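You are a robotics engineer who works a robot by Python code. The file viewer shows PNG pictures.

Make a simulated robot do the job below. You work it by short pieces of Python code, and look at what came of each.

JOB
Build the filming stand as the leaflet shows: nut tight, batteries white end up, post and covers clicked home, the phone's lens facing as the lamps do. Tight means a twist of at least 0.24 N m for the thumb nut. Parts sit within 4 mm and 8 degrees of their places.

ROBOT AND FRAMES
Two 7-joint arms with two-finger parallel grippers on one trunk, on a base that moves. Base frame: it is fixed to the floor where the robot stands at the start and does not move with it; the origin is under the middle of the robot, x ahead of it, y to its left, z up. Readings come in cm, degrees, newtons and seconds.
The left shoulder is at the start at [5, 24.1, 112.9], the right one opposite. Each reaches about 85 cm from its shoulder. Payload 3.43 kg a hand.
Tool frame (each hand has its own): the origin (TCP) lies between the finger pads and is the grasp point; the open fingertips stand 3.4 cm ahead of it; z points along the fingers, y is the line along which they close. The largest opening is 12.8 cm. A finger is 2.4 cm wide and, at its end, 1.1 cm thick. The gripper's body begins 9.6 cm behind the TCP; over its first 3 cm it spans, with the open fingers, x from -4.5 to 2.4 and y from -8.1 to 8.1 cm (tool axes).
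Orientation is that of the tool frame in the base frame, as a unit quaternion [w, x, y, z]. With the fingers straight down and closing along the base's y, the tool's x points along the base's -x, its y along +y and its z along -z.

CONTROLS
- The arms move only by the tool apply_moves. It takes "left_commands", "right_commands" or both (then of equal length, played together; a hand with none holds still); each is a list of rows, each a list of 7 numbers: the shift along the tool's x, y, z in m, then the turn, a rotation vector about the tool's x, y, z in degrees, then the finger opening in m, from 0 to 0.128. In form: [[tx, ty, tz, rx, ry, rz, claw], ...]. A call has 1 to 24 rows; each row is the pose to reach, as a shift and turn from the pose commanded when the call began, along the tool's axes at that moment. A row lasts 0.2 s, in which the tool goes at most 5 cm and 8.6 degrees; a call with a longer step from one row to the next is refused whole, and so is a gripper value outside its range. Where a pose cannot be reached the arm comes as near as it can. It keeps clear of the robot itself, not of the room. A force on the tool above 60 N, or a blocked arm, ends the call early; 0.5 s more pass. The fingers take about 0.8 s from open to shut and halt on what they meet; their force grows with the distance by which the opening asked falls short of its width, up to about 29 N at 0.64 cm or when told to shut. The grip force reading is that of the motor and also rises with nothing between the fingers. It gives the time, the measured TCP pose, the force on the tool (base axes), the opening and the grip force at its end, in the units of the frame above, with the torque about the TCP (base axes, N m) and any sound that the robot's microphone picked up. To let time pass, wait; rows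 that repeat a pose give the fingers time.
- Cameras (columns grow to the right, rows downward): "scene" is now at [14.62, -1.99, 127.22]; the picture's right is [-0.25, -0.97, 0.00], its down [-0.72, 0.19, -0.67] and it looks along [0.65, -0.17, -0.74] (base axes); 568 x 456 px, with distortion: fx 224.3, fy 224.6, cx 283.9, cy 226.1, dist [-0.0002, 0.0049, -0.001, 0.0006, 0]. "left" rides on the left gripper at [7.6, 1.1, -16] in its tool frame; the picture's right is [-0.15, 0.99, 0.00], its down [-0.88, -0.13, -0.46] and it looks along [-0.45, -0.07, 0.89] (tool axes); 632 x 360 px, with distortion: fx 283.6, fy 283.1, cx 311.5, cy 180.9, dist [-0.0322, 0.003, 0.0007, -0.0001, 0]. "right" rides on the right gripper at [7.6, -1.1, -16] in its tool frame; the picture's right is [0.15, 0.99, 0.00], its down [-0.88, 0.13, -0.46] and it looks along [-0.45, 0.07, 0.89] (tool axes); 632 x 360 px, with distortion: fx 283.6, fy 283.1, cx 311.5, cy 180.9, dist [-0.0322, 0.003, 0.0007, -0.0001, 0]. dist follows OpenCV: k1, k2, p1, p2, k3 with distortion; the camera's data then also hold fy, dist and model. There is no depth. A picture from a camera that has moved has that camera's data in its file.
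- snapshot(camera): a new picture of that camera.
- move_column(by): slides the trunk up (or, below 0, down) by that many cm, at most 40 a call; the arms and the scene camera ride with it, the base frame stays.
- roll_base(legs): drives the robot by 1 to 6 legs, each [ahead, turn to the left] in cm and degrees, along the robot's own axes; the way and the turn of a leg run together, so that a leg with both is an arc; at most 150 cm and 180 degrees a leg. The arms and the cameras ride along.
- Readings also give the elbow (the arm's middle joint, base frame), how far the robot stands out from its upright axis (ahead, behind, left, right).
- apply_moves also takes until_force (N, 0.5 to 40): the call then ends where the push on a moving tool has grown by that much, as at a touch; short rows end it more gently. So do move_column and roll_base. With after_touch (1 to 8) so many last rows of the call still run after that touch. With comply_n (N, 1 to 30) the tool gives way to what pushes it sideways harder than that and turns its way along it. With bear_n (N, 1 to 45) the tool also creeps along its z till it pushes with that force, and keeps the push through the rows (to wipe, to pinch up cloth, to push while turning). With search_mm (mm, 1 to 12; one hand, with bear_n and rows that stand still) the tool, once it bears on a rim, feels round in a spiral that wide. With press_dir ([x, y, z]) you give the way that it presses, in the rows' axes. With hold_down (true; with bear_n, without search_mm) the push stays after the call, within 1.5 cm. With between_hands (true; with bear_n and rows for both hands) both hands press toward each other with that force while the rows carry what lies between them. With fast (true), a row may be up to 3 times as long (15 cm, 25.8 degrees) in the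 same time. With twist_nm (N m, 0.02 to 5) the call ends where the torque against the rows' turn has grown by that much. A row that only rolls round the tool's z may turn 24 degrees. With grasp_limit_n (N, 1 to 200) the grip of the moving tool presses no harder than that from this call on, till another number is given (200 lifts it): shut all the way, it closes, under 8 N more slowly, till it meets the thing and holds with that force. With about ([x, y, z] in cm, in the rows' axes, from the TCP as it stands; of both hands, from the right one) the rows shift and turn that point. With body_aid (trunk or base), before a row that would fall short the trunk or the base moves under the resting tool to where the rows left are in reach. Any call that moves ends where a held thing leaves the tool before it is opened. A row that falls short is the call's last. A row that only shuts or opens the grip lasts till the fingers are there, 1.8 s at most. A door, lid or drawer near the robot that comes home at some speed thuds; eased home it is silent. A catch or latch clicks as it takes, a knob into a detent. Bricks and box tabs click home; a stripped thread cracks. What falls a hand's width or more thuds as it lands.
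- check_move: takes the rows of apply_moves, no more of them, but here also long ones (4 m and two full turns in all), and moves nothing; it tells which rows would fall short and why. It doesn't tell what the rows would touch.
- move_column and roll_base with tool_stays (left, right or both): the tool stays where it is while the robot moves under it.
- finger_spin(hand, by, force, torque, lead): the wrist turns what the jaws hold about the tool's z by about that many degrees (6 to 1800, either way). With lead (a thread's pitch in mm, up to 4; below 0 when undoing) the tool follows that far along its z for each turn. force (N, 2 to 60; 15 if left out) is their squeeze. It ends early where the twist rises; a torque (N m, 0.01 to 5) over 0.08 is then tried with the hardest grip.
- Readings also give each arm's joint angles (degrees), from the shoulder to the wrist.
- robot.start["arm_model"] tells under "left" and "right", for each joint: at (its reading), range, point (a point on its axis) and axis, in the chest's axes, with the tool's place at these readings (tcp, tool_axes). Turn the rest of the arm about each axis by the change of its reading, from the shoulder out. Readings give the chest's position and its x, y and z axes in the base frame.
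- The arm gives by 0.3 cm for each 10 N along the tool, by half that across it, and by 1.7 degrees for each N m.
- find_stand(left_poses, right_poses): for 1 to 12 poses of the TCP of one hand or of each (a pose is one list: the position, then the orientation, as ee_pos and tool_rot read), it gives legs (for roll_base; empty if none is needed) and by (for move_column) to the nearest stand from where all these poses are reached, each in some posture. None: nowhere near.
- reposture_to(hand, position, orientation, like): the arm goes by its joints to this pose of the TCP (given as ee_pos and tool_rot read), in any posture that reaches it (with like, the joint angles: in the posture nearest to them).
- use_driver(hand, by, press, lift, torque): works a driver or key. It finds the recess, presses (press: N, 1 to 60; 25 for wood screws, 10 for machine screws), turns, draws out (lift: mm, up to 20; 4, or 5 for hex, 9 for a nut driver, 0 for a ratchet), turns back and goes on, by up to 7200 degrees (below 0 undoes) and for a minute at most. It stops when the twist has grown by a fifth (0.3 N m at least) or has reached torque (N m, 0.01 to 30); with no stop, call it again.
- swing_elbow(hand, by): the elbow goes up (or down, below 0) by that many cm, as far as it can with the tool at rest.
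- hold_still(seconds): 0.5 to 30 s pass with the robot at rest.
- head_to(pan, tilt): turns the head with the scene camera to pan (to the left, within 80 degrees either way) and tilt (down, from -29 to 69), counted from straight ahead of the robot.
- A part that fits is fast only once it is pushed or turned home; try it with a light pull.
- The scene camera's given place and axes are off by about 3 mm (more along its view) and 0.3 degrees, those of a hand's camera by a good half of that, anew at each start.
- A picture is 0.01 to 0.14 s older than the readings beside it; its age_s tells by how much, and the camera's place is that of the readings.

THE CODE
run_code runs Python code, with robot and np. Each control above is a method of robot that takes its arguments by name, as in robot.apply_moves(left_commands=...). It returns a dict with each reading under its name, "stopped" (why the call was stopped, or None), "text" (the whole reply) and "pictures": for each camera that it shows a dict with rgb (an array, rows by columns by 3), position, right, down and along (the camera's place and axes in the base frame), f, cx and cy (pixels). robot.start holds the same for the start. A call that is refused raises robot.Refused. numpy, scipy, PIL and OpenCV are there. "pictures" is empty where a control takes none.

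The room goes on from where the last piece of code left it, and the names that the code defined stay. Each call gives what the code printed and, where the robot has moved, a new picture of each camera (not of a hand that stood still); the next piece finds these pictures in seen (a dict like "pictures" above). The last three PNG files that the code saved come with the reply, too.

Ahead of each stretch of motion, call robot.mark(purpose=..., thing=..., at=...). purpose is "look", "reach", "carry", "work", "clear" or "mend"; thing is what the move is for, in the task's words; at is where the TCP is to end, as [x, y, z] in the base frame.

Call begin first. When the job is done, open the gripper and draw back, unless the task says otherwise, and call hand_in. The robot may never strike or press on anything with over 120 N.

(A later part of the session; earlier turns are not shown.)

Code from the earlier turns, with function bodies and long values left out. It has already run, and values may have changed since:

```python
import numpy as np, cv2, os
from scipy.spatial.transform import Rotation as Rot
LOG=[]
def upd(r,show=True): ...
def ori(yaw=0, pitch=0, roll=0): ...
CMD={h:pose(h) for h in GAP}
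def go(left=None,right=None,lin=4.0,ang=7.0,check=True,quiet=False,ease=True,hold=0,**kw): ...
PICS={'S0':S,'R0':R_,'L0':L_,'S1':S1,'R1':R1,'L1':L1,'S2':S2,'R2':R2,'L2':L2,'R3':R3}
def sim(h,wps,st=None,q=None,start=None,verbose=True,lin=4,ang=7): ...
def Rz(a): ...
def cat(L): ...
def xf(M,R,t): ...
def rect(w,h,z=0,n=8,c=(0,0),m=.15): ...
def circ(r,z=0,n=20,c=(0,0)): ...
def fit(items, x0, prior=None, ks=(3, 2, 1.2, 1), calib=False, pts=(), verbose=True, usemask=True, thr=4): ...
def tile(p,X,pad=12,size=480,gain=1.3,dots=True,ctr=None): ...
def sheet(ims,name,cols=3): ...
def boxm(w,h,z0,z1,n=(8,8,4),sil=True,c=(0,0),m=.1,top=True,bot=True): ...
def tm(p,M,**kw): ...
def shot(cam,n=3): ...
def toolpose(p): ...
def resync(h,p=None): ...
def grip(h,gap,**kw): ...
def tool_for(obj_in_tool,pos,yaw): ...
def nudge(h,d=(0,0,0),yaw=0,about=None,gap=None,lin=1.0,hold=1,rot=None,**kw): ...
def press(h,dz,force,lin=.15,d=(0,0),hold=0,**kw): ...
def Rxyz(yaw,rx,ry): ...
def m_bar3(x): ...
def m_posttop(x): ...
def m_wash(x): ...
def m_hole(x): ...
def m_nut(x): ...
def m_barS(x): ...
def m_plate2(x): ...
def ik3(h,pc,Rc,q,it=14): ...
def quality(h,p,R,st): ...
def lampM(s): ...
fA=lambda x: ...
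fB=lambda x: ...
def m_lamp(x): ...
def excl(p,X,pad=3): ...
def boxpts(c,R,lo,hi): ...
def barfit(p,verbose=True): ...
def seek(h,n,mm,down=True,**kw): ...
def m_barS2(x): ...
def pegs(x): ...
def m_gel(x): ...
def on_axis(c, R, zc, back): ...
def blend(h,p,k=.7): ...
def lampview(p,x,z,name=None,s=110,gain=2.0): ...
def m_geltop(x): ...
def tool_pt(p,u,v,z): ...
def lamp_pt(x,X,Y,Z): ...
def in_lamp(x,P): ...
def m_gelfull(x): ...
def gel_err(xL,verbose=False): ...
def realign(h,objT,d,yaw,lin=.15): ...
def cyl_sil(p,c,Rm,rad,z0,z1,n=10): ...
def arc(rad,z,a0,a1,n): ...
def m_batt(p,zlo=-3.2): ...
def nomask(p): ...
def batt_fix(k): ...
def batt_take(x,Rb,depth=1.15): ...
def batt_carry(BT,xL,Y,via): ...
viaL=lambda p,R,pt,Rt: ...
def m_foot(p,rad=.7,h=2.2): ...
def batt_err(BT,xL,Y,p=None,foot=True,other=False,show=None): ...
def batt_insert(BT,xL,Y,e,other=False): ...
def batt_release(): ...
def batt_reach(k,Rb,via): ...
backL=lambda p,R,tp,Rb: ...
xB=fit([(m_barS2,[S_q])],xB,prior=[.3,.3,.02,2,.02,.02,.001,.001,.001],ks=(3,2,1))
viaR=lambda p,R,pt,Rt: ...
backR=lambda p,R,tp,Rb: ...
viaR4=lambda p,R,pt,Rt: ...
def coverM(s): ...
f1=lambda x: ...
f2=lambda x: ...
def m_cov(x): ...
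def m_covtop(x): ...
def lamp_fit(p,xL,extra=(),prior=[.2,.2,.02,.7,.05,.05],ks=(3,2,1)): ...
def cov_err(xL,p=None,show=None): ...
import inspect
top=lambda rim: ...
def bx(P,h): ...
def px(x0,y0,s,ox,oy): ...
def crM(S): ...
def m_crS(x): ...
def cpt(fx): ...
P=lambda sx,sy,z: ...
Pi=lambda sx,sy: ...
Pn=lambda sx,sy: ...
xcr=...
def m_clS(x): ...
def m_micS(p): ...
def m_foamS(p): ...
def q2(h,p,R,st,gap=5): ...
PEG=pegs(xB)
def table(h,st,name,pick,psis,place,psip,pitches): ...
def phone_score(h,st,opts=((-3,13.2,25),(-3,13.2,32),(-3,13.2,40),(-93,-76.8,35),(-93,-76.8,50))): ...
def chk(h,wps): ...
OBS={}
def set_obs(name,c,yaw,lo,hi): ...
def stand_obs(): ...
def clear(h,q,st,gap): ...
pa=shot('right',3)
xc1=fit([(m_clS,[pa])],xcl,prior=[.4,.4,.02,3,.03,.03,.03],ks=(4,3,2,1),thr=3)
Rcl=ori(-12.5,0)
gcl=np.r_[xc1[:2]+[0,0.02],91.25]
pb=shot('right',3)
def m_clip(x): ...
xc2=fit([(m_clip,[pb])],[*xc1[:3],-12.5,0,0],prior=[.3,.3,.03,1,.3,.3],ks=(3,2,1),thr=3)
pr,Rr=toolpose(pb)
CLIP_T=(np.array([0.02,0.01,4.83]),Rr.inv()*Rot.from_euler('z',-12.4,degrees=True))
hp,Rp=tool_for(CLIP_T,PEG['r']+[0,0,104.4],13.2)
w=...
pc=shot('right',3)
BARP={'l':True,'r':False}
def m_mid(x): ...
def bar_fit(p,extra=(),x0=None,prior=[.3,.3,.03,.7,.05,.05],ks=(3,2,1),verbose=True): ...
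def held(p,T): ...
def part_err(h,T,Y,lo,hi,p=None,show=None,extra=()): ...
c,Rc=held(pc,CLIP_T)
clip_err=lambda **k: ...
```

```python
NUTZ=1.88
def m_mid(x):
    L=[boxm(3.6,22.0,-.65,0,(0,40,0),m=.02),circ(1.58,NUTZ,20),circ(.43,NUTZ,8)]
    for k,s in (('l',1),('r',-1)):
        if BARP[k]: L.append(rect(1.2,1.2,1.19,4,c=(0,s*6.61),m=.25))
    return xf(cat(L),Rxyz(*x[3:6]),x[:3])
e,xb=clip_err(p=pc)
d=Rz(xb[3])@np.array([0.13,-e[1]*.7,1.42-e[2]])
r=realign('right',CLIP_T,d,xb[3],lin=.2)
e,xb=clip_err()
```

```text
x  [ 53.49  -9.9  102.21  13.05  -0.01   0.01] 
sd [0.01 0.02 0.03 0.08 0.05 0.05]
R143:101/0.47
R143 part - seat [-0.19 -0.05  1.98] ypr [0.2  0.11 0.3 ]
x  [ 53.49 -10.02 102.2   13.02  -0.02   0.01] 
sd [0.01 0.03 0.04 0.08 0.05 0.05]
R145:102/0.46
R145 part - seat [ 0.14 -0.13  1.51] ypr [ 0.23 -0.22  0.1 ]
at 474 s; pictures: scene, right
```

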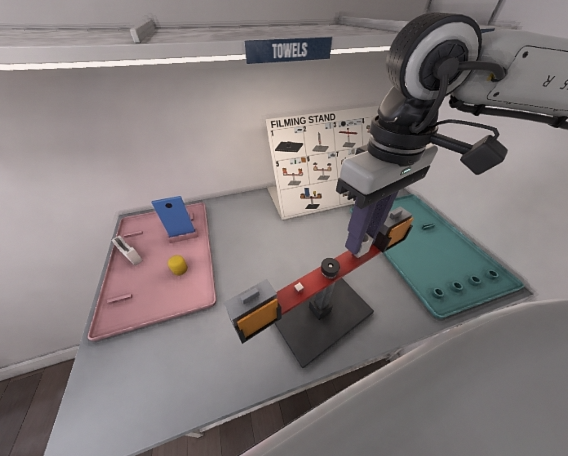

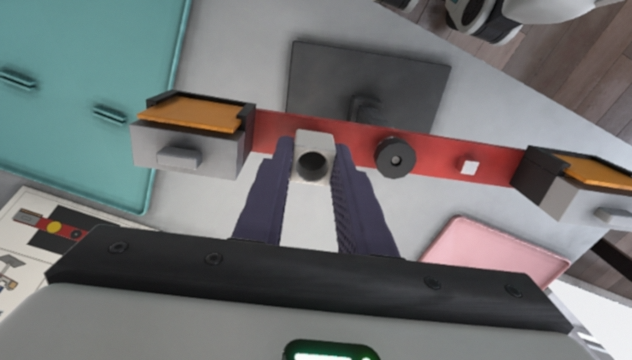

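```python
d=Rz(xb[3])@np.array([-0.08,0.08,-0.2])
r=nudge('right',d,lin=.1,hold=3,quiet=True)
e,xb=clip_err()
```

```text
x  [ 53.52  -9.95 102.21  13.04  -0.01   0.01] 
sd [0.01 0.02 0.03 0.08 0.05 0.05]
R146:102/0.46
R146 part - seat [ 0.1  -0.03  1.43] ypr [ 0.23 -0.22  0.05]
at 475 s; pictures: scene
```

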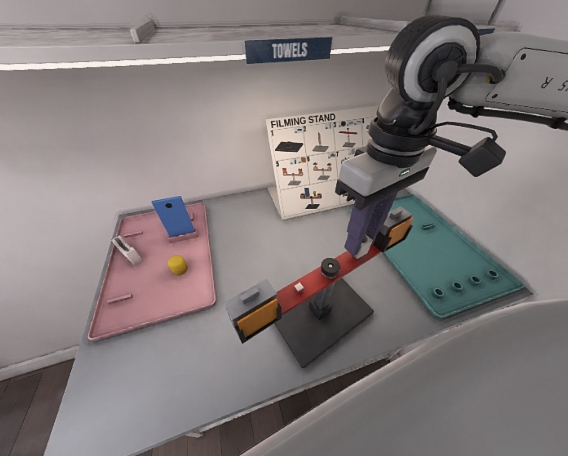

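```python
robot.mark(purpose='work',thing='push the microphone clip onto its peg',at=[55.0,-16.4,107.0])
p,R=CMD['right']; dd=Rz(xb[3])@np.array([-0.08,0.02,0])
r=go(right=[(p+dd+[0,0,-.15],R,0),(p+dd+[0,0,-1.75],R,0)],lin=.15,check=False,ease=False,until_force=5,hold=1)
print(r.get('heard'))
e,xb=clip_err()
```

```text
t 476.5 stopped=stopped in row 4 (right hand): the force on the tool changed by as much as was asked; the commanded pose now lies on the row's line, as far along as the tool got
 right p=[55.05, -16.27, 108.14] ypr=[13.1  0.3 -0.2] F=[-0.8, -1.7, 2.1] M=[-0.09, 0.06, 0.01] gap=2.74 gf=28.5 elbow=[41.8, -43.01, 127.77] q=[120.3, 68.3, -100.1, 130.1, -70.1, 96.7, -126.0]
  [right joints allow a turn about the tool's z of]: [300.0, -40.0]
  [stops so far]: 1
  [stopped in row 4 (right hand)]: the force on the tool changed by as much as was asked; the commanded pose now lies on the row's line, as far along as the tool got
None
x  [ 53.44  -9.92 102.2   13.09  -0.02   0.01] 
sd [0.01 0.03 0.04 0.08 0.05 0.05]
R147:100/0.50
R147 part - seat [ 0.11 -0.01  1.09] ypr [ 0.2  -0.14 -0.11]
at 476 s; pictures: scene
```

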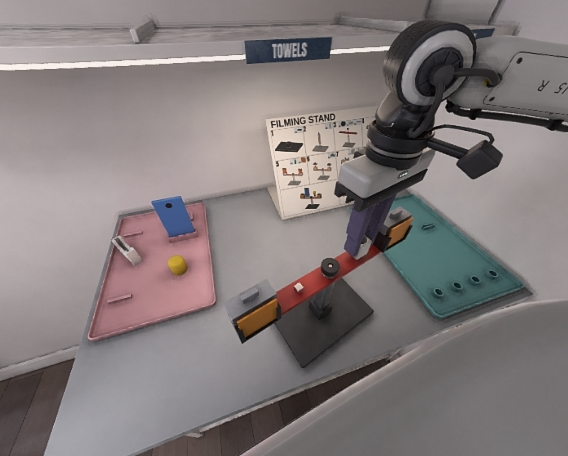

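```python
d=Rz(xb[3])@np.array([-0.11,0.0,0.06])
r=nudge('right',d,lin=.1,hold=2)
e,xb=clip_err()
```

```text
t 477.3 stopped=None
 right p=[55.03, -16.19, 108.23] ypr=[13.1  0.3 -0. ] F=[0.2, -0.7, 1.0] M=[-0.02, -0.03, 0.0] gap=2.74 gf=29.5 elbow=[41.86, -43.06, 127.36] q=[120.4, 68.5, -99.9, 130.3, -69.9, 96.8, -125.9]
  [left_mean force]: [-0.01, -0.31, -0.43]
  [right_mean force]: [-0.08, 0.21, -0.33]
  [right joints allow a turn about the tool's z of]: [300.0, -40.0]
  [stops so far]: 1
x  [ 53.51  -9.82 102.22  12.96  -0.01   0.01] 
sd [0.01 0.02 0.03 0.08 0.05 0.05]
R148:102/0.47
R148 part - seat [0.04 0.04 1.25] ypr [ 0.28 -0.29  0.13]
at 477 s; pictures: scene
```

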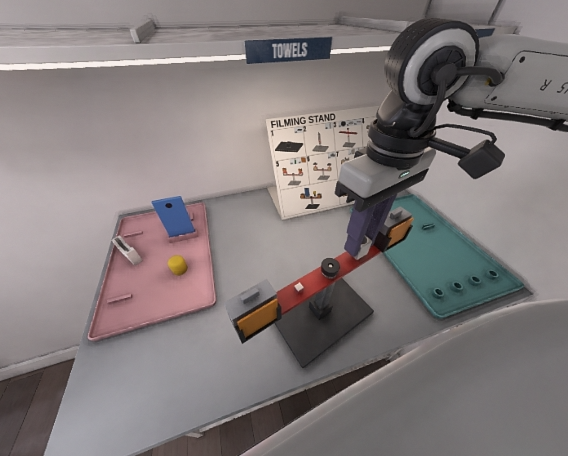

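```python
p,R=CMD['right']; dd=Rz(xb[3])@np.array([-0.04,-0.04,0])
r=go(right=[(p+dd+[0,0,-.1],R,0),(p+dd+[0,0,-1.6],R,0)],lin=.15,check=False,ease=False,until_force=7,hold=1)
print(r.get('heard'))
e,xb=clip_err()
```

```text
t 478.8 stopped=stopped in row 5 (right hand): the force on the tool changed by as much as was asked; the commanded pose now lies on the row's line, as far along as the tool got
 right p=[55.03, -16.4, 108.12] ypr=[13.2  0.5 -0.3] F=[0.3, -0.5, 0.8] M=[-0.05, 0.01, 0.01] gap=2.74 gf=29.4 elbow=[41.72, -43.26, 127.37] q=[120.2, 68.8, -99.8, 130.8, -70.4, 96.8, -125.7]
  [right joints allow a turn about the tool's z of]: [300.0, -40.0]
  [stops so far]: 1
  [stopped in row 5 (right hand)]: the force on the tool changed by as much as was asked; the commanded pose now lies on the row's line, as far along as the tool got
None
x  [ 53.55  -9.99 102.2   13.04  -0.02   0.02] 
sd [0.01 0.03 0.03 0.08 0.05 0.05]
R149:99/0.51
R149 part - seat [0.03 0.01 0.98] ypr [ 0.26 -0.62 -0.26]
at 479 s; pictures: scene
```

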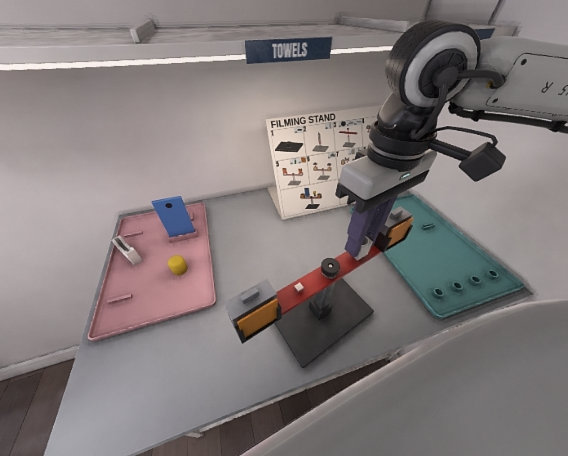

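```python
r=seek('right',10,1.5); print(r['text'][-600:])
e,xb=clip_err(show='c1.png')
```

```text
t 481.5 stopped=stopped in row 3 (right hand): it sank and bears again, or is held from two sides; the commanded pose is now the measured one
 right p=[55.02, -16.38, 107.07] ypr=[13.3 -0.  -0.1] F=[0.2, 0.1, 0.0] M=[-0.01, 0.03, 0.02] gap=2.74 gf=28.7 elbow=[41.64, -43.09, 126.93] q=[118.3, 69.0, -100.2, 130.9, -71.8, 95.8, -126.0]
  [left_mean force]: [-0.05, -0.13, -0.22]
  [right_mean force]: [1.54, -0.53, 5.11]
  [right joints allow a turn about the tool's z of]: [300.0, -40.0]
  [the right tool went since the first touch]: [0.09, -0.01, -1.08]
  [stops so far]: 1
  [stopped in row 3 (right hand)]: it sank and bears again, or is held from two sides; the commanded pose is now the measured one
 130.9, -71.8, 95.8, -126.0]
right_elbow: [41.64, -43.09, 126.93]
right joints allow a turn about the tool's z of: [300.0, -40.0]
the right tool went since the first touch: [0.09, -0.01, -1.08]
trunk travel left (down, up): [-38.3, 1.8]
robot x, y, heading: [20.27, 7.63, 5.0]
stands out: [36.9, 28.0, 61.1, 58.6]
chest position: [20.64, 7.61, 121.17]
chest axes: [[0.9958, 0.0914, 0.0], [-0.0914, 0.9958, 0.0], [0.0, 0.0, 1.0]]
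head pan, tilt: [-24.9, 45.0]
stops so far: 1
stopped in row 3 (right hand): it sank and bears again, or is held from two sides; the commanded pose is now the measured one
x  [ 53.47  -9.95 102.21  12.95  -0.01   0.01] 
sd [0.01 0.02 0.03 0.07 0.05 0.05]
R150:100/0.49
R150 part - seat [-0.   -0.12  0.05] ypr [ 0.3   0.06 -0.  ]
at 482 s; pictures: scene, right, c1.png
```

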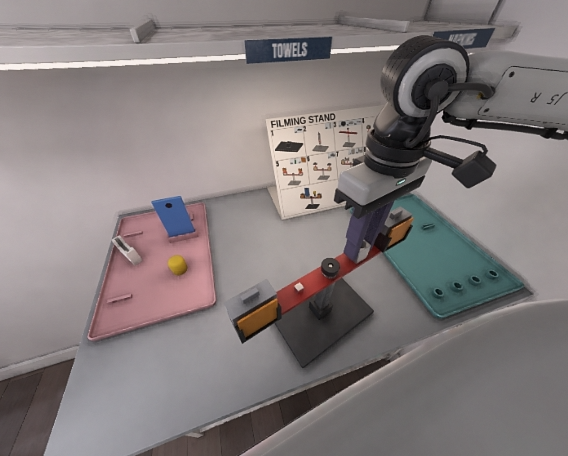

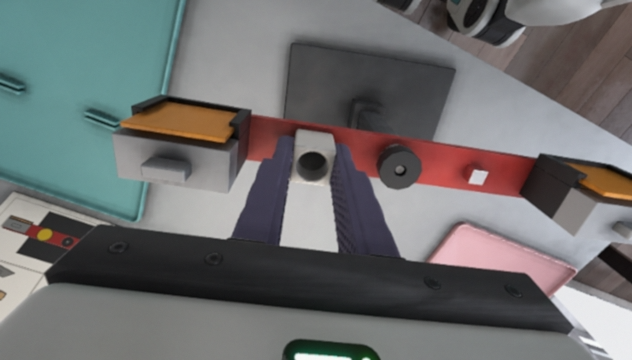

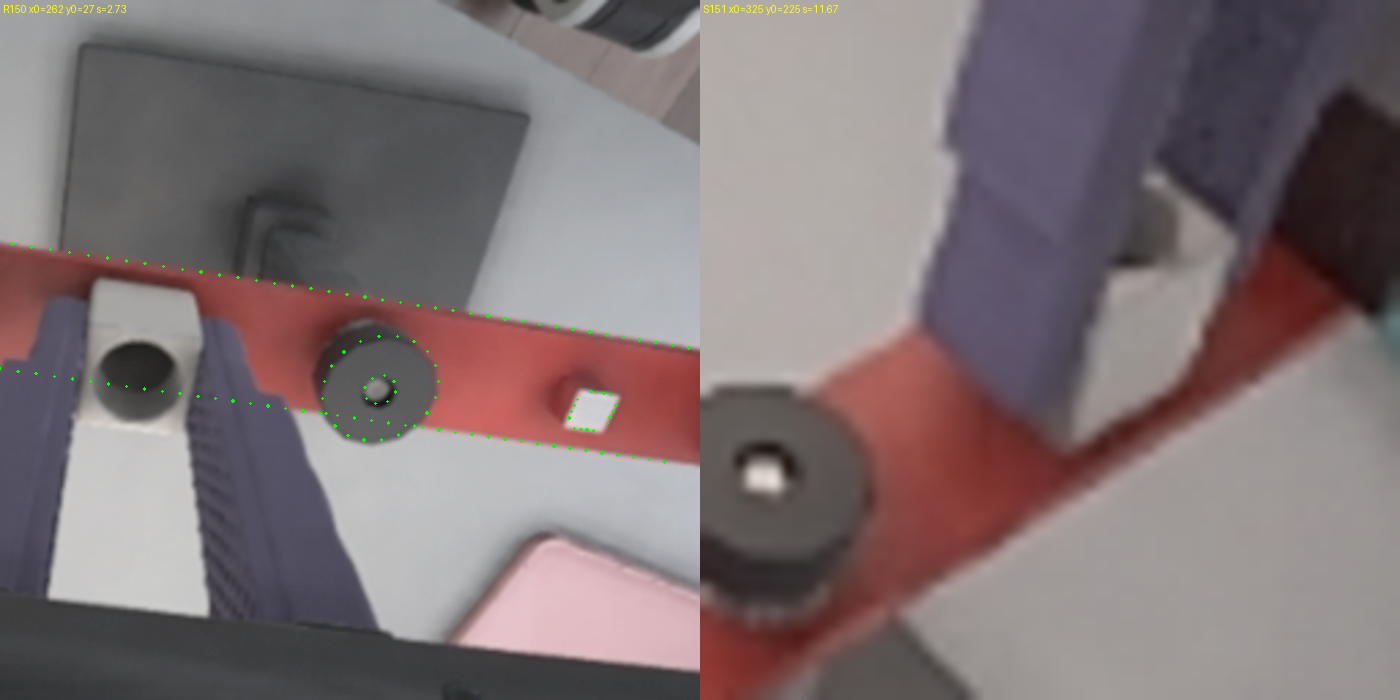

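```python
BARP['r']=False
robot.mark(purpose='work',thing='light pull on the microphone clip',at=[55.0,-16.4,107.2])
r=press('right',0.15,3,lin=.05,hold=2)
e,xb=clip_err()
```

```text
t 483.2 stopped=None
 right p=[55.08, -16.36, 107.18] ypr=[13.3  0.1 -0.1] F=[0.8, 0.2, 0.0] M=[0.02, -0.01, -0.01] gap=2.74 gf=28.4 elbow=[41.64, -43.09, 126.93] q=[118.5, 69.0, -100.0, 130.9, -71.6, 96.0, -126.0]
  [left_mean force]: [0.02, 0.3, 0.36]
  [right_mean force]: [0.34, 0.27, -0.5]
  [right joints allow a turn about the tool's z of]: [300.0, -40.0]
  [stops so far]: 1
x  [ 53.5   -9.75 102.21  12.97  -0.01   0.01] 
sd [0.01 0.02 0.03 0.08 0.05 0.05]
R152:98/0.47
R152 part - seat [ 0.02 -0.09  0.13] ypr [ 0.31 -0.08  0.03]
at 483 s; pictures: scene
```

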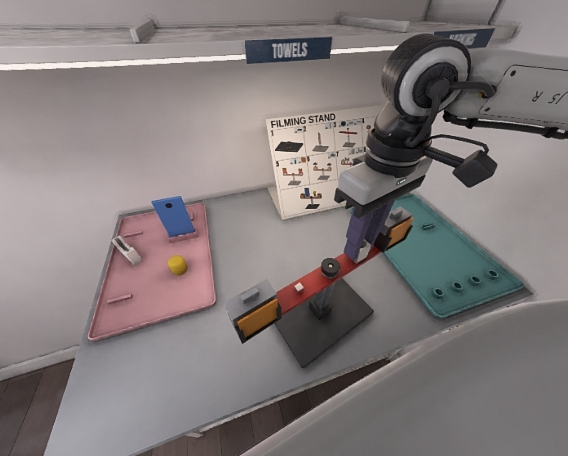

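```python
robot.mark(purpose='work',thing='press the microphone clip home',at=[55.0,-16.4,106.9])
r=press('right',-0.9,18,lin=.08,hold=1); print(r.get('heard'))
e,xb=clip_err()
```

```text
t 486.2 stopped=stopped in row 12 (right hand): the force on the tool changed by as much as was asked; the commanded pose now lies on the row's line, as far along as the tool got
 right p=[55.08, -16.38, 107.04] ypr=[13.3 -0.  -0.1] F=[-1.8, -0.2, 1.2] M=[0.04, 0.05, 0.01] gap=2.74 gf=29.3 elbow=[42.04, -43.18, 126.86] q=[117.9, 69.0, -99.8, 130.7, -71.9, 96.0, -126.2]
  [right joints allow a turn about the tool's z of]: [300.0, -40.0]
  [stops so far]: 1
  [stopped in row 12 (right hand)]: the force on the tool changed by as much as was asked; the commanded pose now lies on the row's line, as far along as the tool got
None
x  [ 53.51  -9.87 102.22  13.    -0.01   0.02] 
sd [0.01 0.02 0.03 0.07 0.05 0.05]
R153:99/0.48
R153 part - seat [ 0.06 -0.13 -0.01] ypr [0.31 0.07 0.08]
at 486 s; pictures: scene
```

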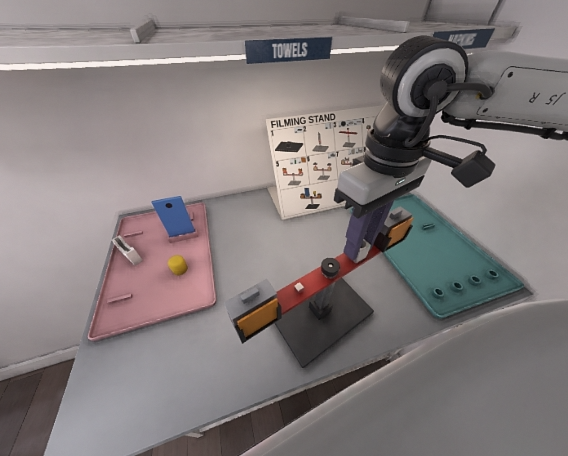

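```python
robot.mark(purpose='work',thing='light pull on the microphone clip',at=[55.0,-16.4,107.2])
r=press('right',0.22,4,lin=.06,hold=2)
e,xb=clip_err()
```

```text
t 487.5 stopped=None
 right p=[55.16, -16.36, 107.25] ypr=[13.3 -0.  -0.1] F=[1.0, 0.2, -0.7] M=[0.06, 0.05, 0.03] gap=2.74 gf=28.6 elbow=[41.8, -43.18, 126.84] q=[118.0, 68.9, -99.6, 130.7, -71.7, 96.1, -125.9]
  [left_mean force]: [0.7, 0.19, 0.13]
  [right_mean force]: [-0.24, -0.44, -0.49]
  [right joints allow a turn about the tool's z of]: [300.0, -40.0]
  [stops so far]: 1
x  [ 53.48  -9.97 102.2   13.1   -0.02   0.01] 
sd [0.01 0.03 0.04 0.08 0.06 0.05]
R154:98/0.48
R154 part - seat [ 0.08 -0.04  0.08] ypr [ 0.22 -0.01 -0.09]
at 488 s; pictures: scene
```

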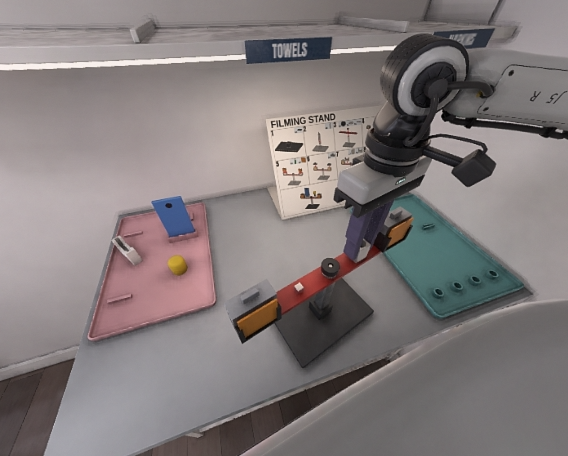

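```python
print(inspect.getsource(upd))
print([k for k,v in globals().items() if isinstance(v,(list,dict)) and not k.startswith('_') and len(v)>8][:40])
for n,p in PICS.items():
    if p['cam']=='right' and 'poses' in p:
        P=p['poses']['right'][0]
        if min(np.hypot(*(P[:2]-PEG['L'][:2])),np.hypot(*(P[:2]-PEG['R'][:2])))<2.5 and p['gaps']['right']>3: print(n,P,p['gaps']['right'])
```

```text
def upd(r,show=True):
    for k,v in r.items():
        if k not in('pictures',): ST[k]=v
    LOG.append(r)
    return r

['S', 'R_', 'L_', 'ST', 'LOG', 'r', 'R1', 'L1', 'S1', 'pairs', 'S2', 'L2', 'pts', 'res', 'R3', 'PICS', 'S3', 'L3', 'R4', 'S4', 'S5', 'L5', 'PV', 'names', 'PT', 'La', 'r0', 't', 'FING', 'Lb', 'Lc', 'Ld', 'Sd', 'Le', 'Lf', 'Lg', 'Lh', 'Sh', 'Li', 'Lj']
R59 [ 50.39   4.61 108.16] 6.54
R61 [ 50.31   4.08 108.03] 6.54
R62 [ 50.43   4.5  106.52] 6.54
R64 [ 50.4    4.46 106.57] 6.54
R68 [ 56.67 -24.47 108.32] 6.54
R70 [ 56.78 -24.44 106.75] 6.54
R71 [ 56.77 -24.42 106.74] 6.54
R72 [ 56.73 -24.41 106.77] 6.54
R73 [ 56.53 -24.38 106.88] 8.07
at 488 s; pictures: none, as the robot has not moved
```

```python
print(LOG[-1].keys())
for i,r_ in enumerate(LOG):
    try:
        P=np.array(r_['right_ee_pos']); g=r_['right_finger_gap']
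    except Exception as ex: continue
    if min(np.hypot(*(P[:2]-PEG['L'][:2])),np.hypot(*(P[:2]-PEG['R'][:2])))<2.5 and g>3 and P[2]<109:
        print(i,r_.get('time',r_.get('t')),P,g,'F',r_.get('right_force',r_.get('right_ee_force')),'mean',r_.get('right_mean force'),r_.get('heard'),(r_['stopped'] or '')[:70])
```

```text
dict_keys(['stopped', 'text', 't', 'left_ee_pos', 'left_tool_rot', 'left_contact_force', 'left_mean force', 'left_moment', 'left_finger_gap', 'left_finger_force', 'left_joint angles', 'left_elbow', 'right_ee_pos', 'right_tool_rot', 'right_contact_force', 'right_mean force', 'right_moment', 'right_finger_gap', 'right_finger_force', 'right_joint angles', 'right_elbow', "right joints allow a turn about the tool's z of", 'trunk travel left (down, up)', 'robot x, y, heading', 'stands out', 'chest position', 'chest axes', 'head pan, tilt', 'stops so far', 'pictures'])
67 245.7 [ 50.39   4.61 108.16] 6.54 F None mean [0.17, 0.12, -0.68] None 
68 246.6 [ 50.31   4.08 108.03] 6.54 F None mean [-0.11, 0.0, -0.28] None 
69 264.4 [ 50.43   4.5  106.52] 6.54 F None mean [-0.06, -0.45, 6.84] None 
70 265.9 [ 50.42   4.47 106.55] 6.54 F None mean None None stopped in row 5 (right hand): the force on the tool changed by as muc
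71 267.2 [ 50.4    4.46 106.57] 6.54 F None mean [2.66, 2.01, -1.78] None 
72 268.2 [ 50.14   4.52 106.81] 8.02 F None mean [0.93, 0.81, -0.63] None 
79 285.5 [ 56.67 -24.47 108.32] 6.54 F None mean [-0.24, -0.05, -0.45] None 
80 287.6 [ 56.78 -24.44 106.75] 6.54 F None mean None None stopped in row 8 (right hand): the force on the tool changed by as muc
81 289.6 [ 56.77 -24.42 106.74] 6.54 F None mean None None stopped in row 6 (right hand): the force on the tool changed by as muc
82 290.8 [ 56.73 -24.41 106.77] 6.54 F None mean [2.71, -0.43, -1.81] None 
83 291.7 [ 56.53 -24.38 106.88] 8.07 F None mean [1.41, -0.32, -0.45] None
at 488 s; pictures: none, as the robot has not moved
```

```python
robot.mark(purpose='work',thing='seat the microphone clip',at=[55.0,-16.4,107.0])
r=press('right',-0.4,5,lin=.1,hold=0)
pcl=shot('right',3); c,Rc=held(pcl,CLIP_T); CLIPPOS=c.copy(); print(c)
robot.mark(purpose='clear',thing='microphone clip',at=[66,-26,108])
r=grip('right',3.8)
pd=shot('right',3)
xclip=fit([(m_clip,[pd])],[*c[:2],102.21,13.2,0,0],prior=[.3,.3,.03,2,.1,.1],ks=(3,2,1),thr=3)
xb=bar_fit(pd,[boxpts(c,Rc,(-1.4,-1.4,0),(1.4,1.4,3.6))]); print(in_lamp(xb,xclip[:3]))
# plan: right hand away behind the stand, left hand to the cradle
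Rcr=ori(xcr[3]+90,15); gcr=on_axis(xcr,Rcr,87.9,2.6); print(gcr)
p,R=CMD['right']
wR=[(p+[0,0,3.0],R,3.8),(np.array([60,-15.5,111.]),ori(16,2),3.8),(np.array([67,-18,107.]),ori(22,15),3.8),(np.array([71,-18,104.]),ori(28,30),3.8)]
sim('right',wR)
print(CMD['left'][0],CMD['left'][1].as_euler('ZYX',degrees=True))
pre=gcr-Rcr.apply([0,0,5.5])
wL=[(np.array([62,40,104.]),ori(62,7),4.55),(np.array([76,33,99.5]),ori(40,14),4.55),(pre,Rcr,4.55)]
q,last=sim('left',wL); q,last=sim('left',[(gcr,Rcr,4.55)],q=q,start=last)
```

```text
t 489.1 stopped=stopped in row 5 (right hand): the force on the tool changed by as much as was asked; the commanded pose now lies on the row's line, as far along as the tool got
 right p=[55.05, -16.47, 106.99] ypr=[13.3 -0.  -0.1] F=[0.3, 0.5, 2.0] M=[0.0, 0.03, -0.02] gap=2.74 gf=28.8 elbow=[41.95, -43.11, 127.18] q=[117.7, 69.0, -99.6, 130.8, -71.9, 96.0, -126.0]
  [right joints allow a turn about the tool's z of]: [300.0, -40.0]
  [stops so far]: 1
  [stopped in row 5 (right hand)]: the force on the tool changed by as much as was asked; the commanded pose now lies on the row's line, as far along as the tool got
[ 55.02 -16.36 102.07]
t 489.8 stopped=None
 right p=[55.02, -16.46, 107.0] ypr=[13.2  0.5 -0.4] F=[-0.3, -0.6, 0.1] M=[0.04, 0.01, -0.01] gap=3.83 gf=0.1 elbow=[41.95, -43.11, 127.18] q=[117.8, 69.0, -99.5, 131.3, -72.3, 95.9, -125.6]
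  [left_mean force]: [0.13, -0.08, -0.24]
  [right_mean force]: [-0.24, -0.09, 0.41]
  [right joints allow a turn about the tool's z of]: [300.0, -40.0]
  [stops so far]: 1
x  [ 55.03 -16.37 102.24  13.36  -0.     0.01] 
sd [0.02 0.01 0.04 0.64 0.1  0.1 ]
R156:50/0.43
x  [ 53.48  -9.88 102.21  12.98  -0.02   0.01] 
sd [0.01 0.02 0.03 0.07 0.05 0.05]
R156:98/0.48
[ 0.04 -6.68  0.02]
[85.06 31.95 90.41]
right rows 8 err 0.00 margin 15 (j4) q [ 106.   77. -102.  120.  -96.   64. -157.] elbow [ 39. -45. 123.] 
    {'wall': (8.1, 'row', 7, 'part', 0), 'lampR': (1.0, 'row', 0, 'part', 11), 'bar': (1.7, 'row', 0, 'part', 14)}
[ 47.25  44.24 107.9 ] [ -95.43   -0.16 -179.99]
left rows 13 err 0.00 margin 9 (j6) q [  86.   18.  -88.   57. -108.   83. -113.] elbow [ 53.  43. 119.] 
    {'shelf': (5.1, 'row', 10, 'part', 4), 'phone': (4.2, 'row', 12, 'part', 6), 'mic': (8.2, 'row', 12, 'part', 11), 'foam': (9.7, 'row', 10, 'part', 11), 'cradle': (1.3, 'row', 12, 'part', 14)}
left rows 2 err 0.00 margin 35 (j6) q [  81.   15.  -89.   49. -109.   77. -116.] elbow [ 53.  41. 117.] 
    {'shelf': (8.2, 'row', 0, 'part', 4), 'phone': (1.3, 'row', 1, 'part', 6), 'mic': (7.2, 'row', 1, 'part', 6), 'foam': (10.6, 'row', 1, 'part', 12), 'cradle': (0.4, 'row', 1, 'part', 11)}
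at 490 s; pictures: scene, right
```

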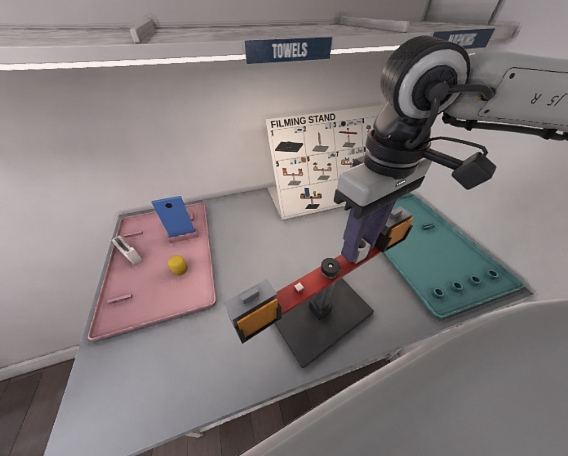

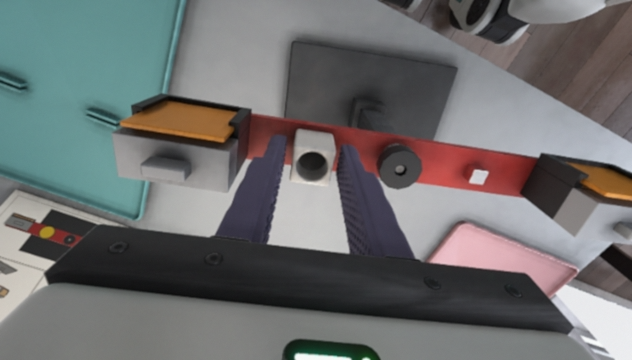

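```python
set_obs('clip',xclip[:3],13.3,[-1.4,-1.4,0],[1.4,1.4,3.6]); xB[:4]=[53.49,-9.91,102.21,13.02]; PEG=pegs(xB); stand_obs()
Rcr=ori(xcr[3]+90,12); gcr=on_axis(xcr,Rcr,87.9,2.6); pre=gcr-Rcr.apply([0,0,5.5])
resync('right',pd); p,R=CMD['right']
wR=[(p+[0,0,3.2],R,3.8),(np.array([60,-15.2,111.]),ori(16,2),3.8),(np.array([67,-14,107.5]),ori(22,12),3.8),(np.array([74,-13,101.]),ori(28,25),3.8)]
wL=[(np.array([62,40,103.5]),ori(62,6),4.55),(np.array([76,33.5,98.5]),ori(40,11),4.55),(pre,Rcr,4.55)]
sim('right',wR); q,last=sim('left',wL); q,last=sim('left',[(gcr,Rcr,4.55)],q=q,start=last)
robot.mark(purpose='reach',thing='white phone cradle',at=[float(v) for v in gcr])
r=go(left=wL,right=wR,hold=3,lin=3.5)
pa=shot('left',3)
SCR=xcr[4:11].copy()
x1=fit([(m_crS,[pa])],xcr,prior=[.5,.5,.02,3,.1,.1,.1,.1,.2,.1,.1],ks=(4,3,2,1),thr=2.5)
print(toolpose(pa)[0],CMD['left'][0])
sheet([tm(pa,m_crS(x1),size=800,gain=1.0)],'c2.png')
```

```text
right rows 8 err 0.00 margin 15 (j4) q [ 102.   62. -103.  112.  -97.   64. -150.] elbow [ 46. -41. 124.] 
    {'shelf': (10.5, 'row', 6, 'part', 4), 'wall': (10.1, 'row', 0, 'part', 0), 'lampR': (1.0, 'row', 0, 'part', 11), 'bar': (1.9, 'row', 0, 'part', 14), 'clip': (0.5, 'row', 0, 'part', 14)}
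left rows 13 err 0.00 margin 9 (j6) q [  86.   16.  -87.   51. -105.   84. -117.] elbow [ 53.  42. 119.] 
    {'shelf': (4.7, 'row', 11, 'part', 4), 'phone': (4.3, 'row', 12, 'part', 6), 'mic': (8.2, 'row', 12, 'part', 11), 'foam': (9.7, 'row', 10, 'part', 11), 'cradle': (1.4, 'row', 12, 'part', 11)}
left rows 2 err 0.00 margin 34 (j6) q [  82.   13.  -88.   43. -106.   78. -121.] elbow [ 53.  40. 117.] 
    {'shelf': (7.8, 'row', 0, 'part', 4), 'phone': (1.6, 'row', 1, 'part', 6), 'mic': (7.2, 'row', 1, 'part', 6), 'foam': (10.8, 'row', 1, 'part', 12), 'cradle': (0.4, 'row', 1, 'part', 11)}
t 493.5 stopped=None
 left p=[84.18, 31.4, 95.85] ypr=[32.7 12.1 -0.1] F=[1.1, -1.1, 0.3] M=[0.0, -0.02, 0.0] gap=4.55 gf=0.1 elbow=[53.03, 41.5, 119.43] q=[86.2, 16.1, -86.9, 50.2, -104.7, 83.6, -117.8]
 right p=[74.01, -12.76, 101.09] ypr=[27.7 24.8  0.3] F=[-0.1, 0.0, 0.7] M=[0.0, -0.01, 0.0] gap=3.83 gf=0.1 elbow=[46.07, -40.55, 124.12] q=[101.0, 61.7, -101.3, 111.4, -97.4, 64.5, -150.5]
  [left_mean force]: [0.33, -0.09, -0.17]
  [right_mean force]: [0.15, 0.42, -0.13]
  [left joints allow a turn about the tool's z of]: [50.0, -300.0]
  [right joints allow a turn about the tool's z of]: [320.0, -20.0]
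  [stops so far]: 1
x  [ 85.59  31.96  86.38 -56.93   2.26   7.69   5.02   1.16   2.55   0.91   7.55] 
sd [0.04 0.02 0.02 0.19 0.02 0.06 0.07 0.03 0.16 0.03 0.07]
L157:82/0.34
[84.28 31.22 95.68] [84.22 31.4  95.82]
at 494 s; pictures: scene, right, left, c2.png
```

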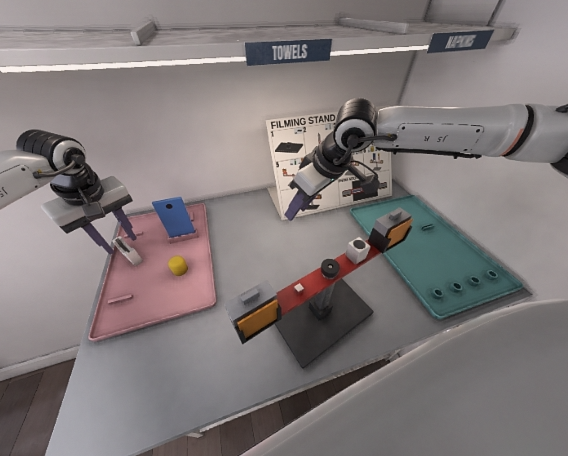

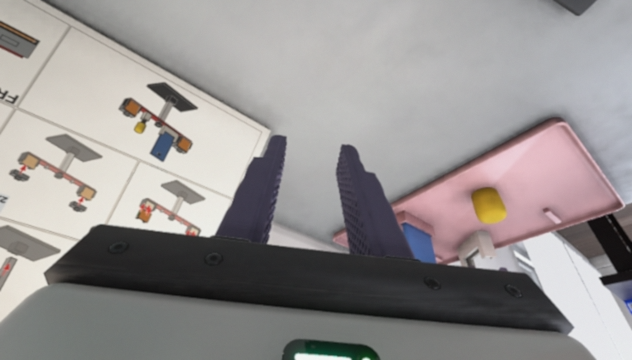

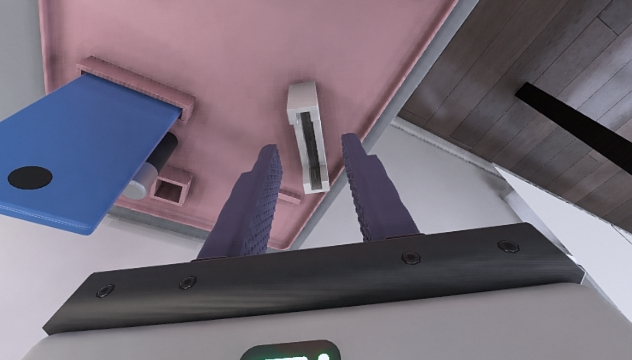

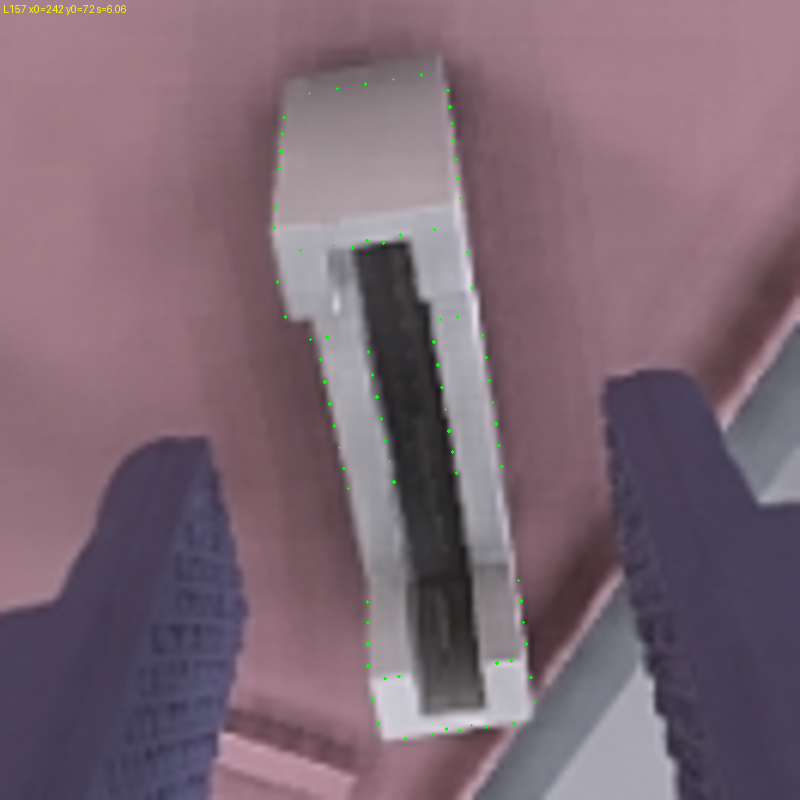

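```python
x1b=x1.copy(); x1b[:2]+=(Rz(x1[3])@[0,-.2,0])[:2]; x1b[4:]=[2.25,8.1,5.0,1.2,2.55,.92,7.15]
x1=fit([(m_crS,[pa])],x1b,prior=[.5,.5,.02,3,.1,.2,.15,.1,.2,.1,.2],ks=(2,1.5,1),thr=2.5)
sheet([tm(pa,m_crS(x1),size=800,gain=1.0)],'c2.png')
```

```text
x  [ 85.39  31.86  86.38 -57.26   2.21   7.96   5.11   1.17   2.75   0.9    7.22] 
sd [0.04 0.02 0.02 0.17 0.02 0.06 0.07 0.03 0.18 0.03 0.06]
L157:84/0.26
at 494 s; pictures: c2.png
```

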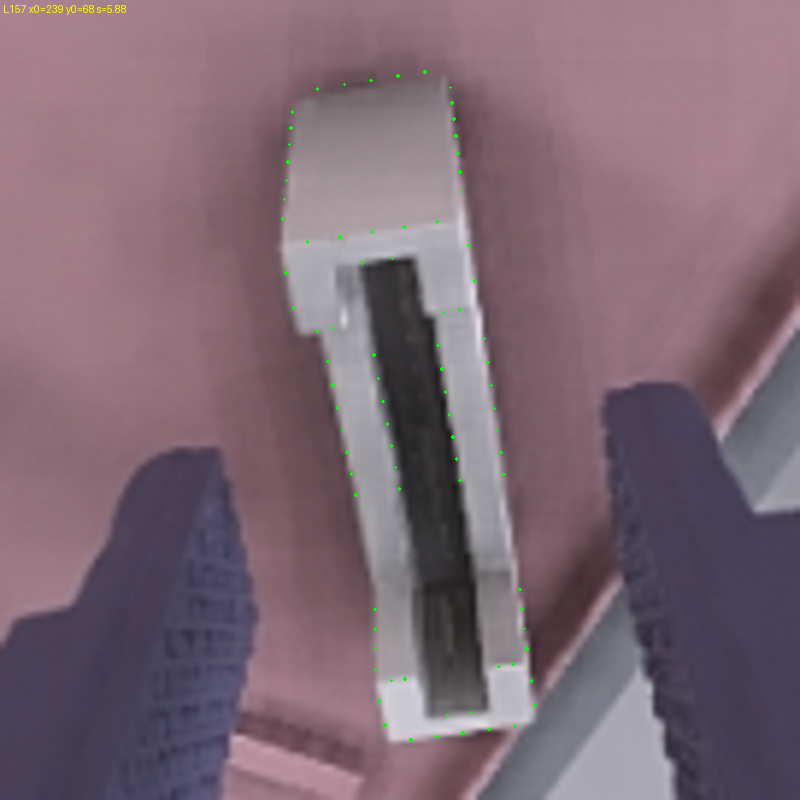

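```python
resync('left',pa)
Rcr=ori(x1[3]+90,12); gcr=on_axis(x1,Rcr,87.9,2.55)
r=go(left=[(gcr,Rcr,3.6)],lin=1.8,check=False,hold=1,quiet=True)
r=grip('left',0.0)
pb=shot('left',3)
SCR=[2.21,7.97,5.08,1.17,2.7,.9,7.22]; CRM=crM(SCR)
def m_cr(x): return xf(CRM,Rxyz(*x[3:6]),x[:3])
x2=fit([(m_cr,[pb])],[*x1[:4],0,0],prior=[.3,.3,.03,1,.3,.3],ks=(3,2,1),thr=2.5)
pr,Rr=toolpose(pb); print(pr,'cradle in tool',Rr.inv().apply(x2[:3]-pr),Rr.as_euler('ZYX',degrees=True))
sheet([tm(pb,m_cr(x2),size=800,gain=1.0)],'c2.png')
```

```text
t 495.7 stopped=None
 left p=[84.89, 31.78, 90.7] ypr=[33.2 11.9  0.2] F=[-0.3, -0.3, 0.2] M=[-0.02, 0.02, -0.01] gap=2.15 gf=12.0 elbow=[52.98, 39.96, 117.2] q=[81.7, 13.2, -88.2, 43.2, -105.8, 78.0, -120.3]
  [left_mean force]: [0.1, 0.24, 0.15]
  [right_mean force]: [-0.13, -0.3, 0.42]
  [left joints allow a turn about the tool's z of]: [50.0, -300.0]
  [stops so far]: 1
x  [ 85.43  32.09  86.36 -56.51   0.61   0.11] 
sd [0.03 0.02 0.03 0.16 0.22 0.25]
L158:58/0.41
[85.03 31.74 90.52] cradle in tool [0.34 0.06 4.17] [-146.81   11.82  179.86]
at 496 s; pictures: scene, left, c2.png
```

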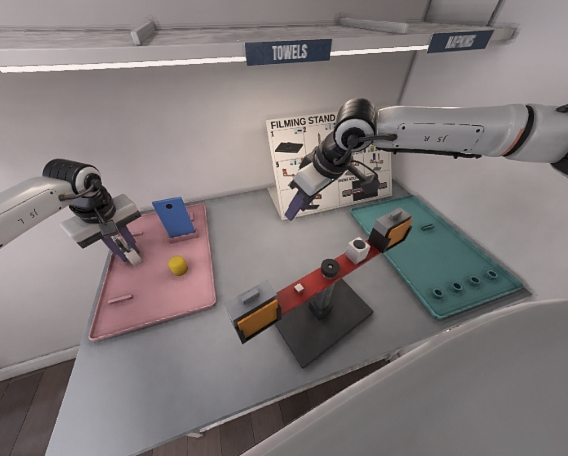

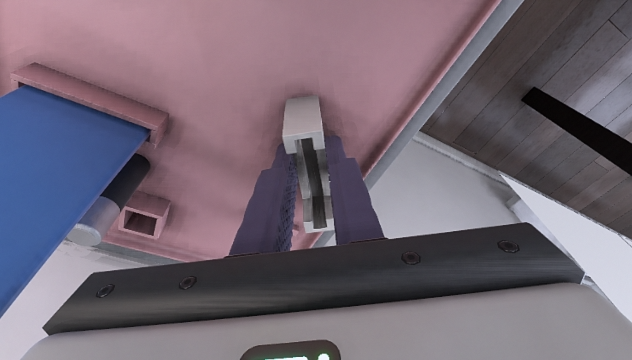

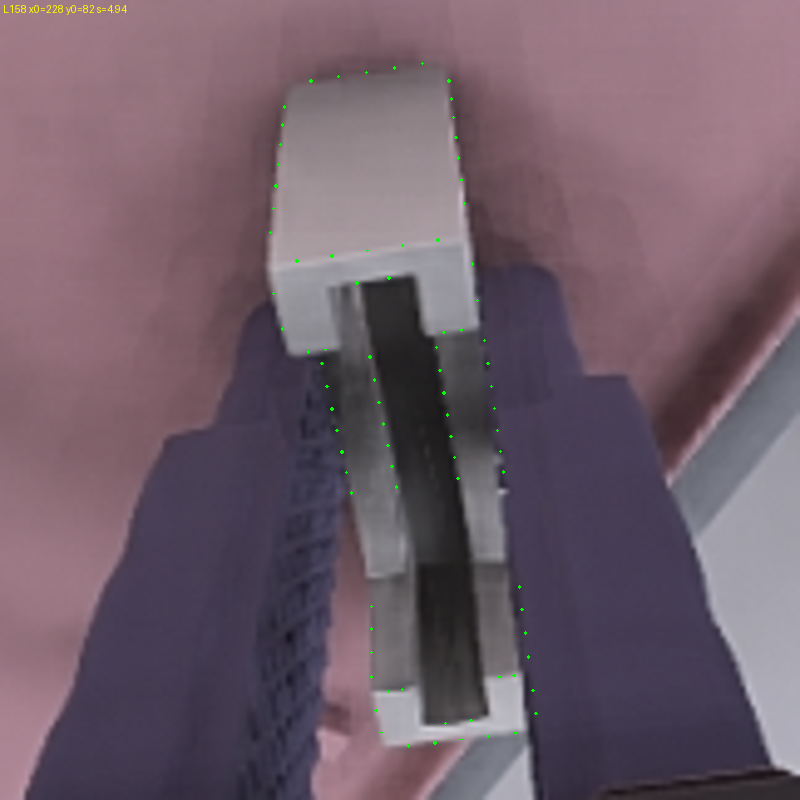

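```python
CR_T=(Rr.inv().apply(x2[:3]-pr),Rr.inv()*Rot.from_euler('z',-56.7,degrees=True)); CMD['left']=(pr,Rr)
del OBS['cradle']
def seat(X,Y,Z): return np.r_[xB[:2],xB[2]]+Rz(xB[3])@[X,Y,Z]
for yaw in (13.02-180,):
    h1,Rh=tool_for(CR_T,seat(5.0,6.2,3.0),yaw); h2,_=tool_for(CR_T,seat(0,6.61,1.6),yaw); h3,_=tool_for(CR_T,seat(0,6.61,0),yaw)
    print(h1,Rh.as_euler('ZYX',degrees=True))
    w=[(pr+[-.6,.2,3.2],Rr,2.2),(np.array([76,30,98.5]),ori(15,12),2.2),(np.array([67,18,105.]),ori(-30,12),2.2),(np.array([61,4,109.5]),ori(-68,12),2.2),(h1,Rh,2.2)]
    q,last=sim('left',w); print(chk('left',w+[(h2,Rh,2.2),(h3,Rh,2.2)]))
    q,last=sim('left',[(h2,Rh,2.2),(h3,Rh,2.2)],q=q,start=last)
```

```text
[ 56.78  -2.25 109.37] [102.91  11.82 179.86]
left rows 21 err 0.00 margin 5 (j7) q [  98.   -2.  -77.   92.  -85.   91. -167.] elbow [ 54.  32. 126.] 
    {'shelf': (5.4, 'row', 2, 'part', 4), 'lampL': (3.6, 'row', 19, 'part', 12), 'bar': (1.9, 'row', 20, 'part', 11), 'phone': (2.4, 'row', 0, 'part', 6), 'mic': (9.2, 'row', 0, 'part', 6), 'foam': (7.8, 'row', 6, 'part', 11), 'clip': (10.4, 'row', 20, 'part', 11), 'head': (8.1, 'row', 20, 'part', 3)}
every row is in reach
left rows 3 err 0.00 margin 11 (j7) q [  96.   -3.  -80.  102.  -87.   88. -157.] elbow [ 54.  31. 125.] 
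    {'lampL': (2.6, 'row', 2, 'part', 12), 'bar': (-1.3, 'row', 2, 'part', 11), 'clip': (10.5, 'row', 0, 'part', 11), 'head': (4.5, 'row', 1, 'part', 3)}
at 496 s; pictures: scene
```

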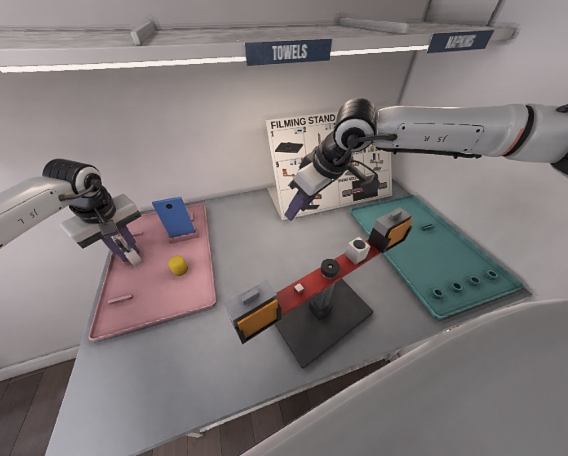

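```python
robot.mark(purpose='carry',thing='phone cradle to the inner left peg',at=[float(v) for v in h3])
r=go(left=[(a,b,0) for a,b,c in w],hold=3,lin=3.5,grasp_limit_n=200)
pc=shot('left',3)
c,Rc=held(pc,CR_T)
x3=fit([(m_cr,[pc])],[*c,*Rc.as_euler('ZYX',degrees=True)[[0,2,1]]],prior=[.3,.3,.02,.5,.3,.3],ks=(2,1),thr=3); print(c,Rc.as_euler('ZYX',degrees=True))
sheet([tm(pc,m_cr(x3),size=700,gain=1.0),tm(pc,m_mid(np.r_[xB[:4],0,0]),size=700,gain=1.3,pad=0)],'c2.png')
```

```text
t 501.2 stopped=None
 left p=[56.3, -1.99, 109.08] ypr=[-77.3  11.8   0.5] F=[0.1, 0.1, 0.0] M=[0.01, 0.03, 0.03] gap=2.14 gf=28.1 elbow=[53.9, 31.99, 125.48] q=[97.0, -1.5, -77.1, 93.7, -85.4, 90.7, -166.1]
  [left_mean force]: [-0.22, 0.25, -0.39]
  [right_mean force]: [0.19, 0.45, 0.26]
  [left joints allow a turn about the tool's z of]: [0.0, -360.0]
  [stops so far]: 1
x  [  56.7    -2.51  104.85 -167.02    0.23    0.42] 
sd [0.02 0.02 0.02 0.15 0.18 0.24]
L159:56/0.40
[ 56.71  -2.51 104.85] [-167.23    0.43    0.08]
at 501 s; pictures: scene, left, c2.png
```

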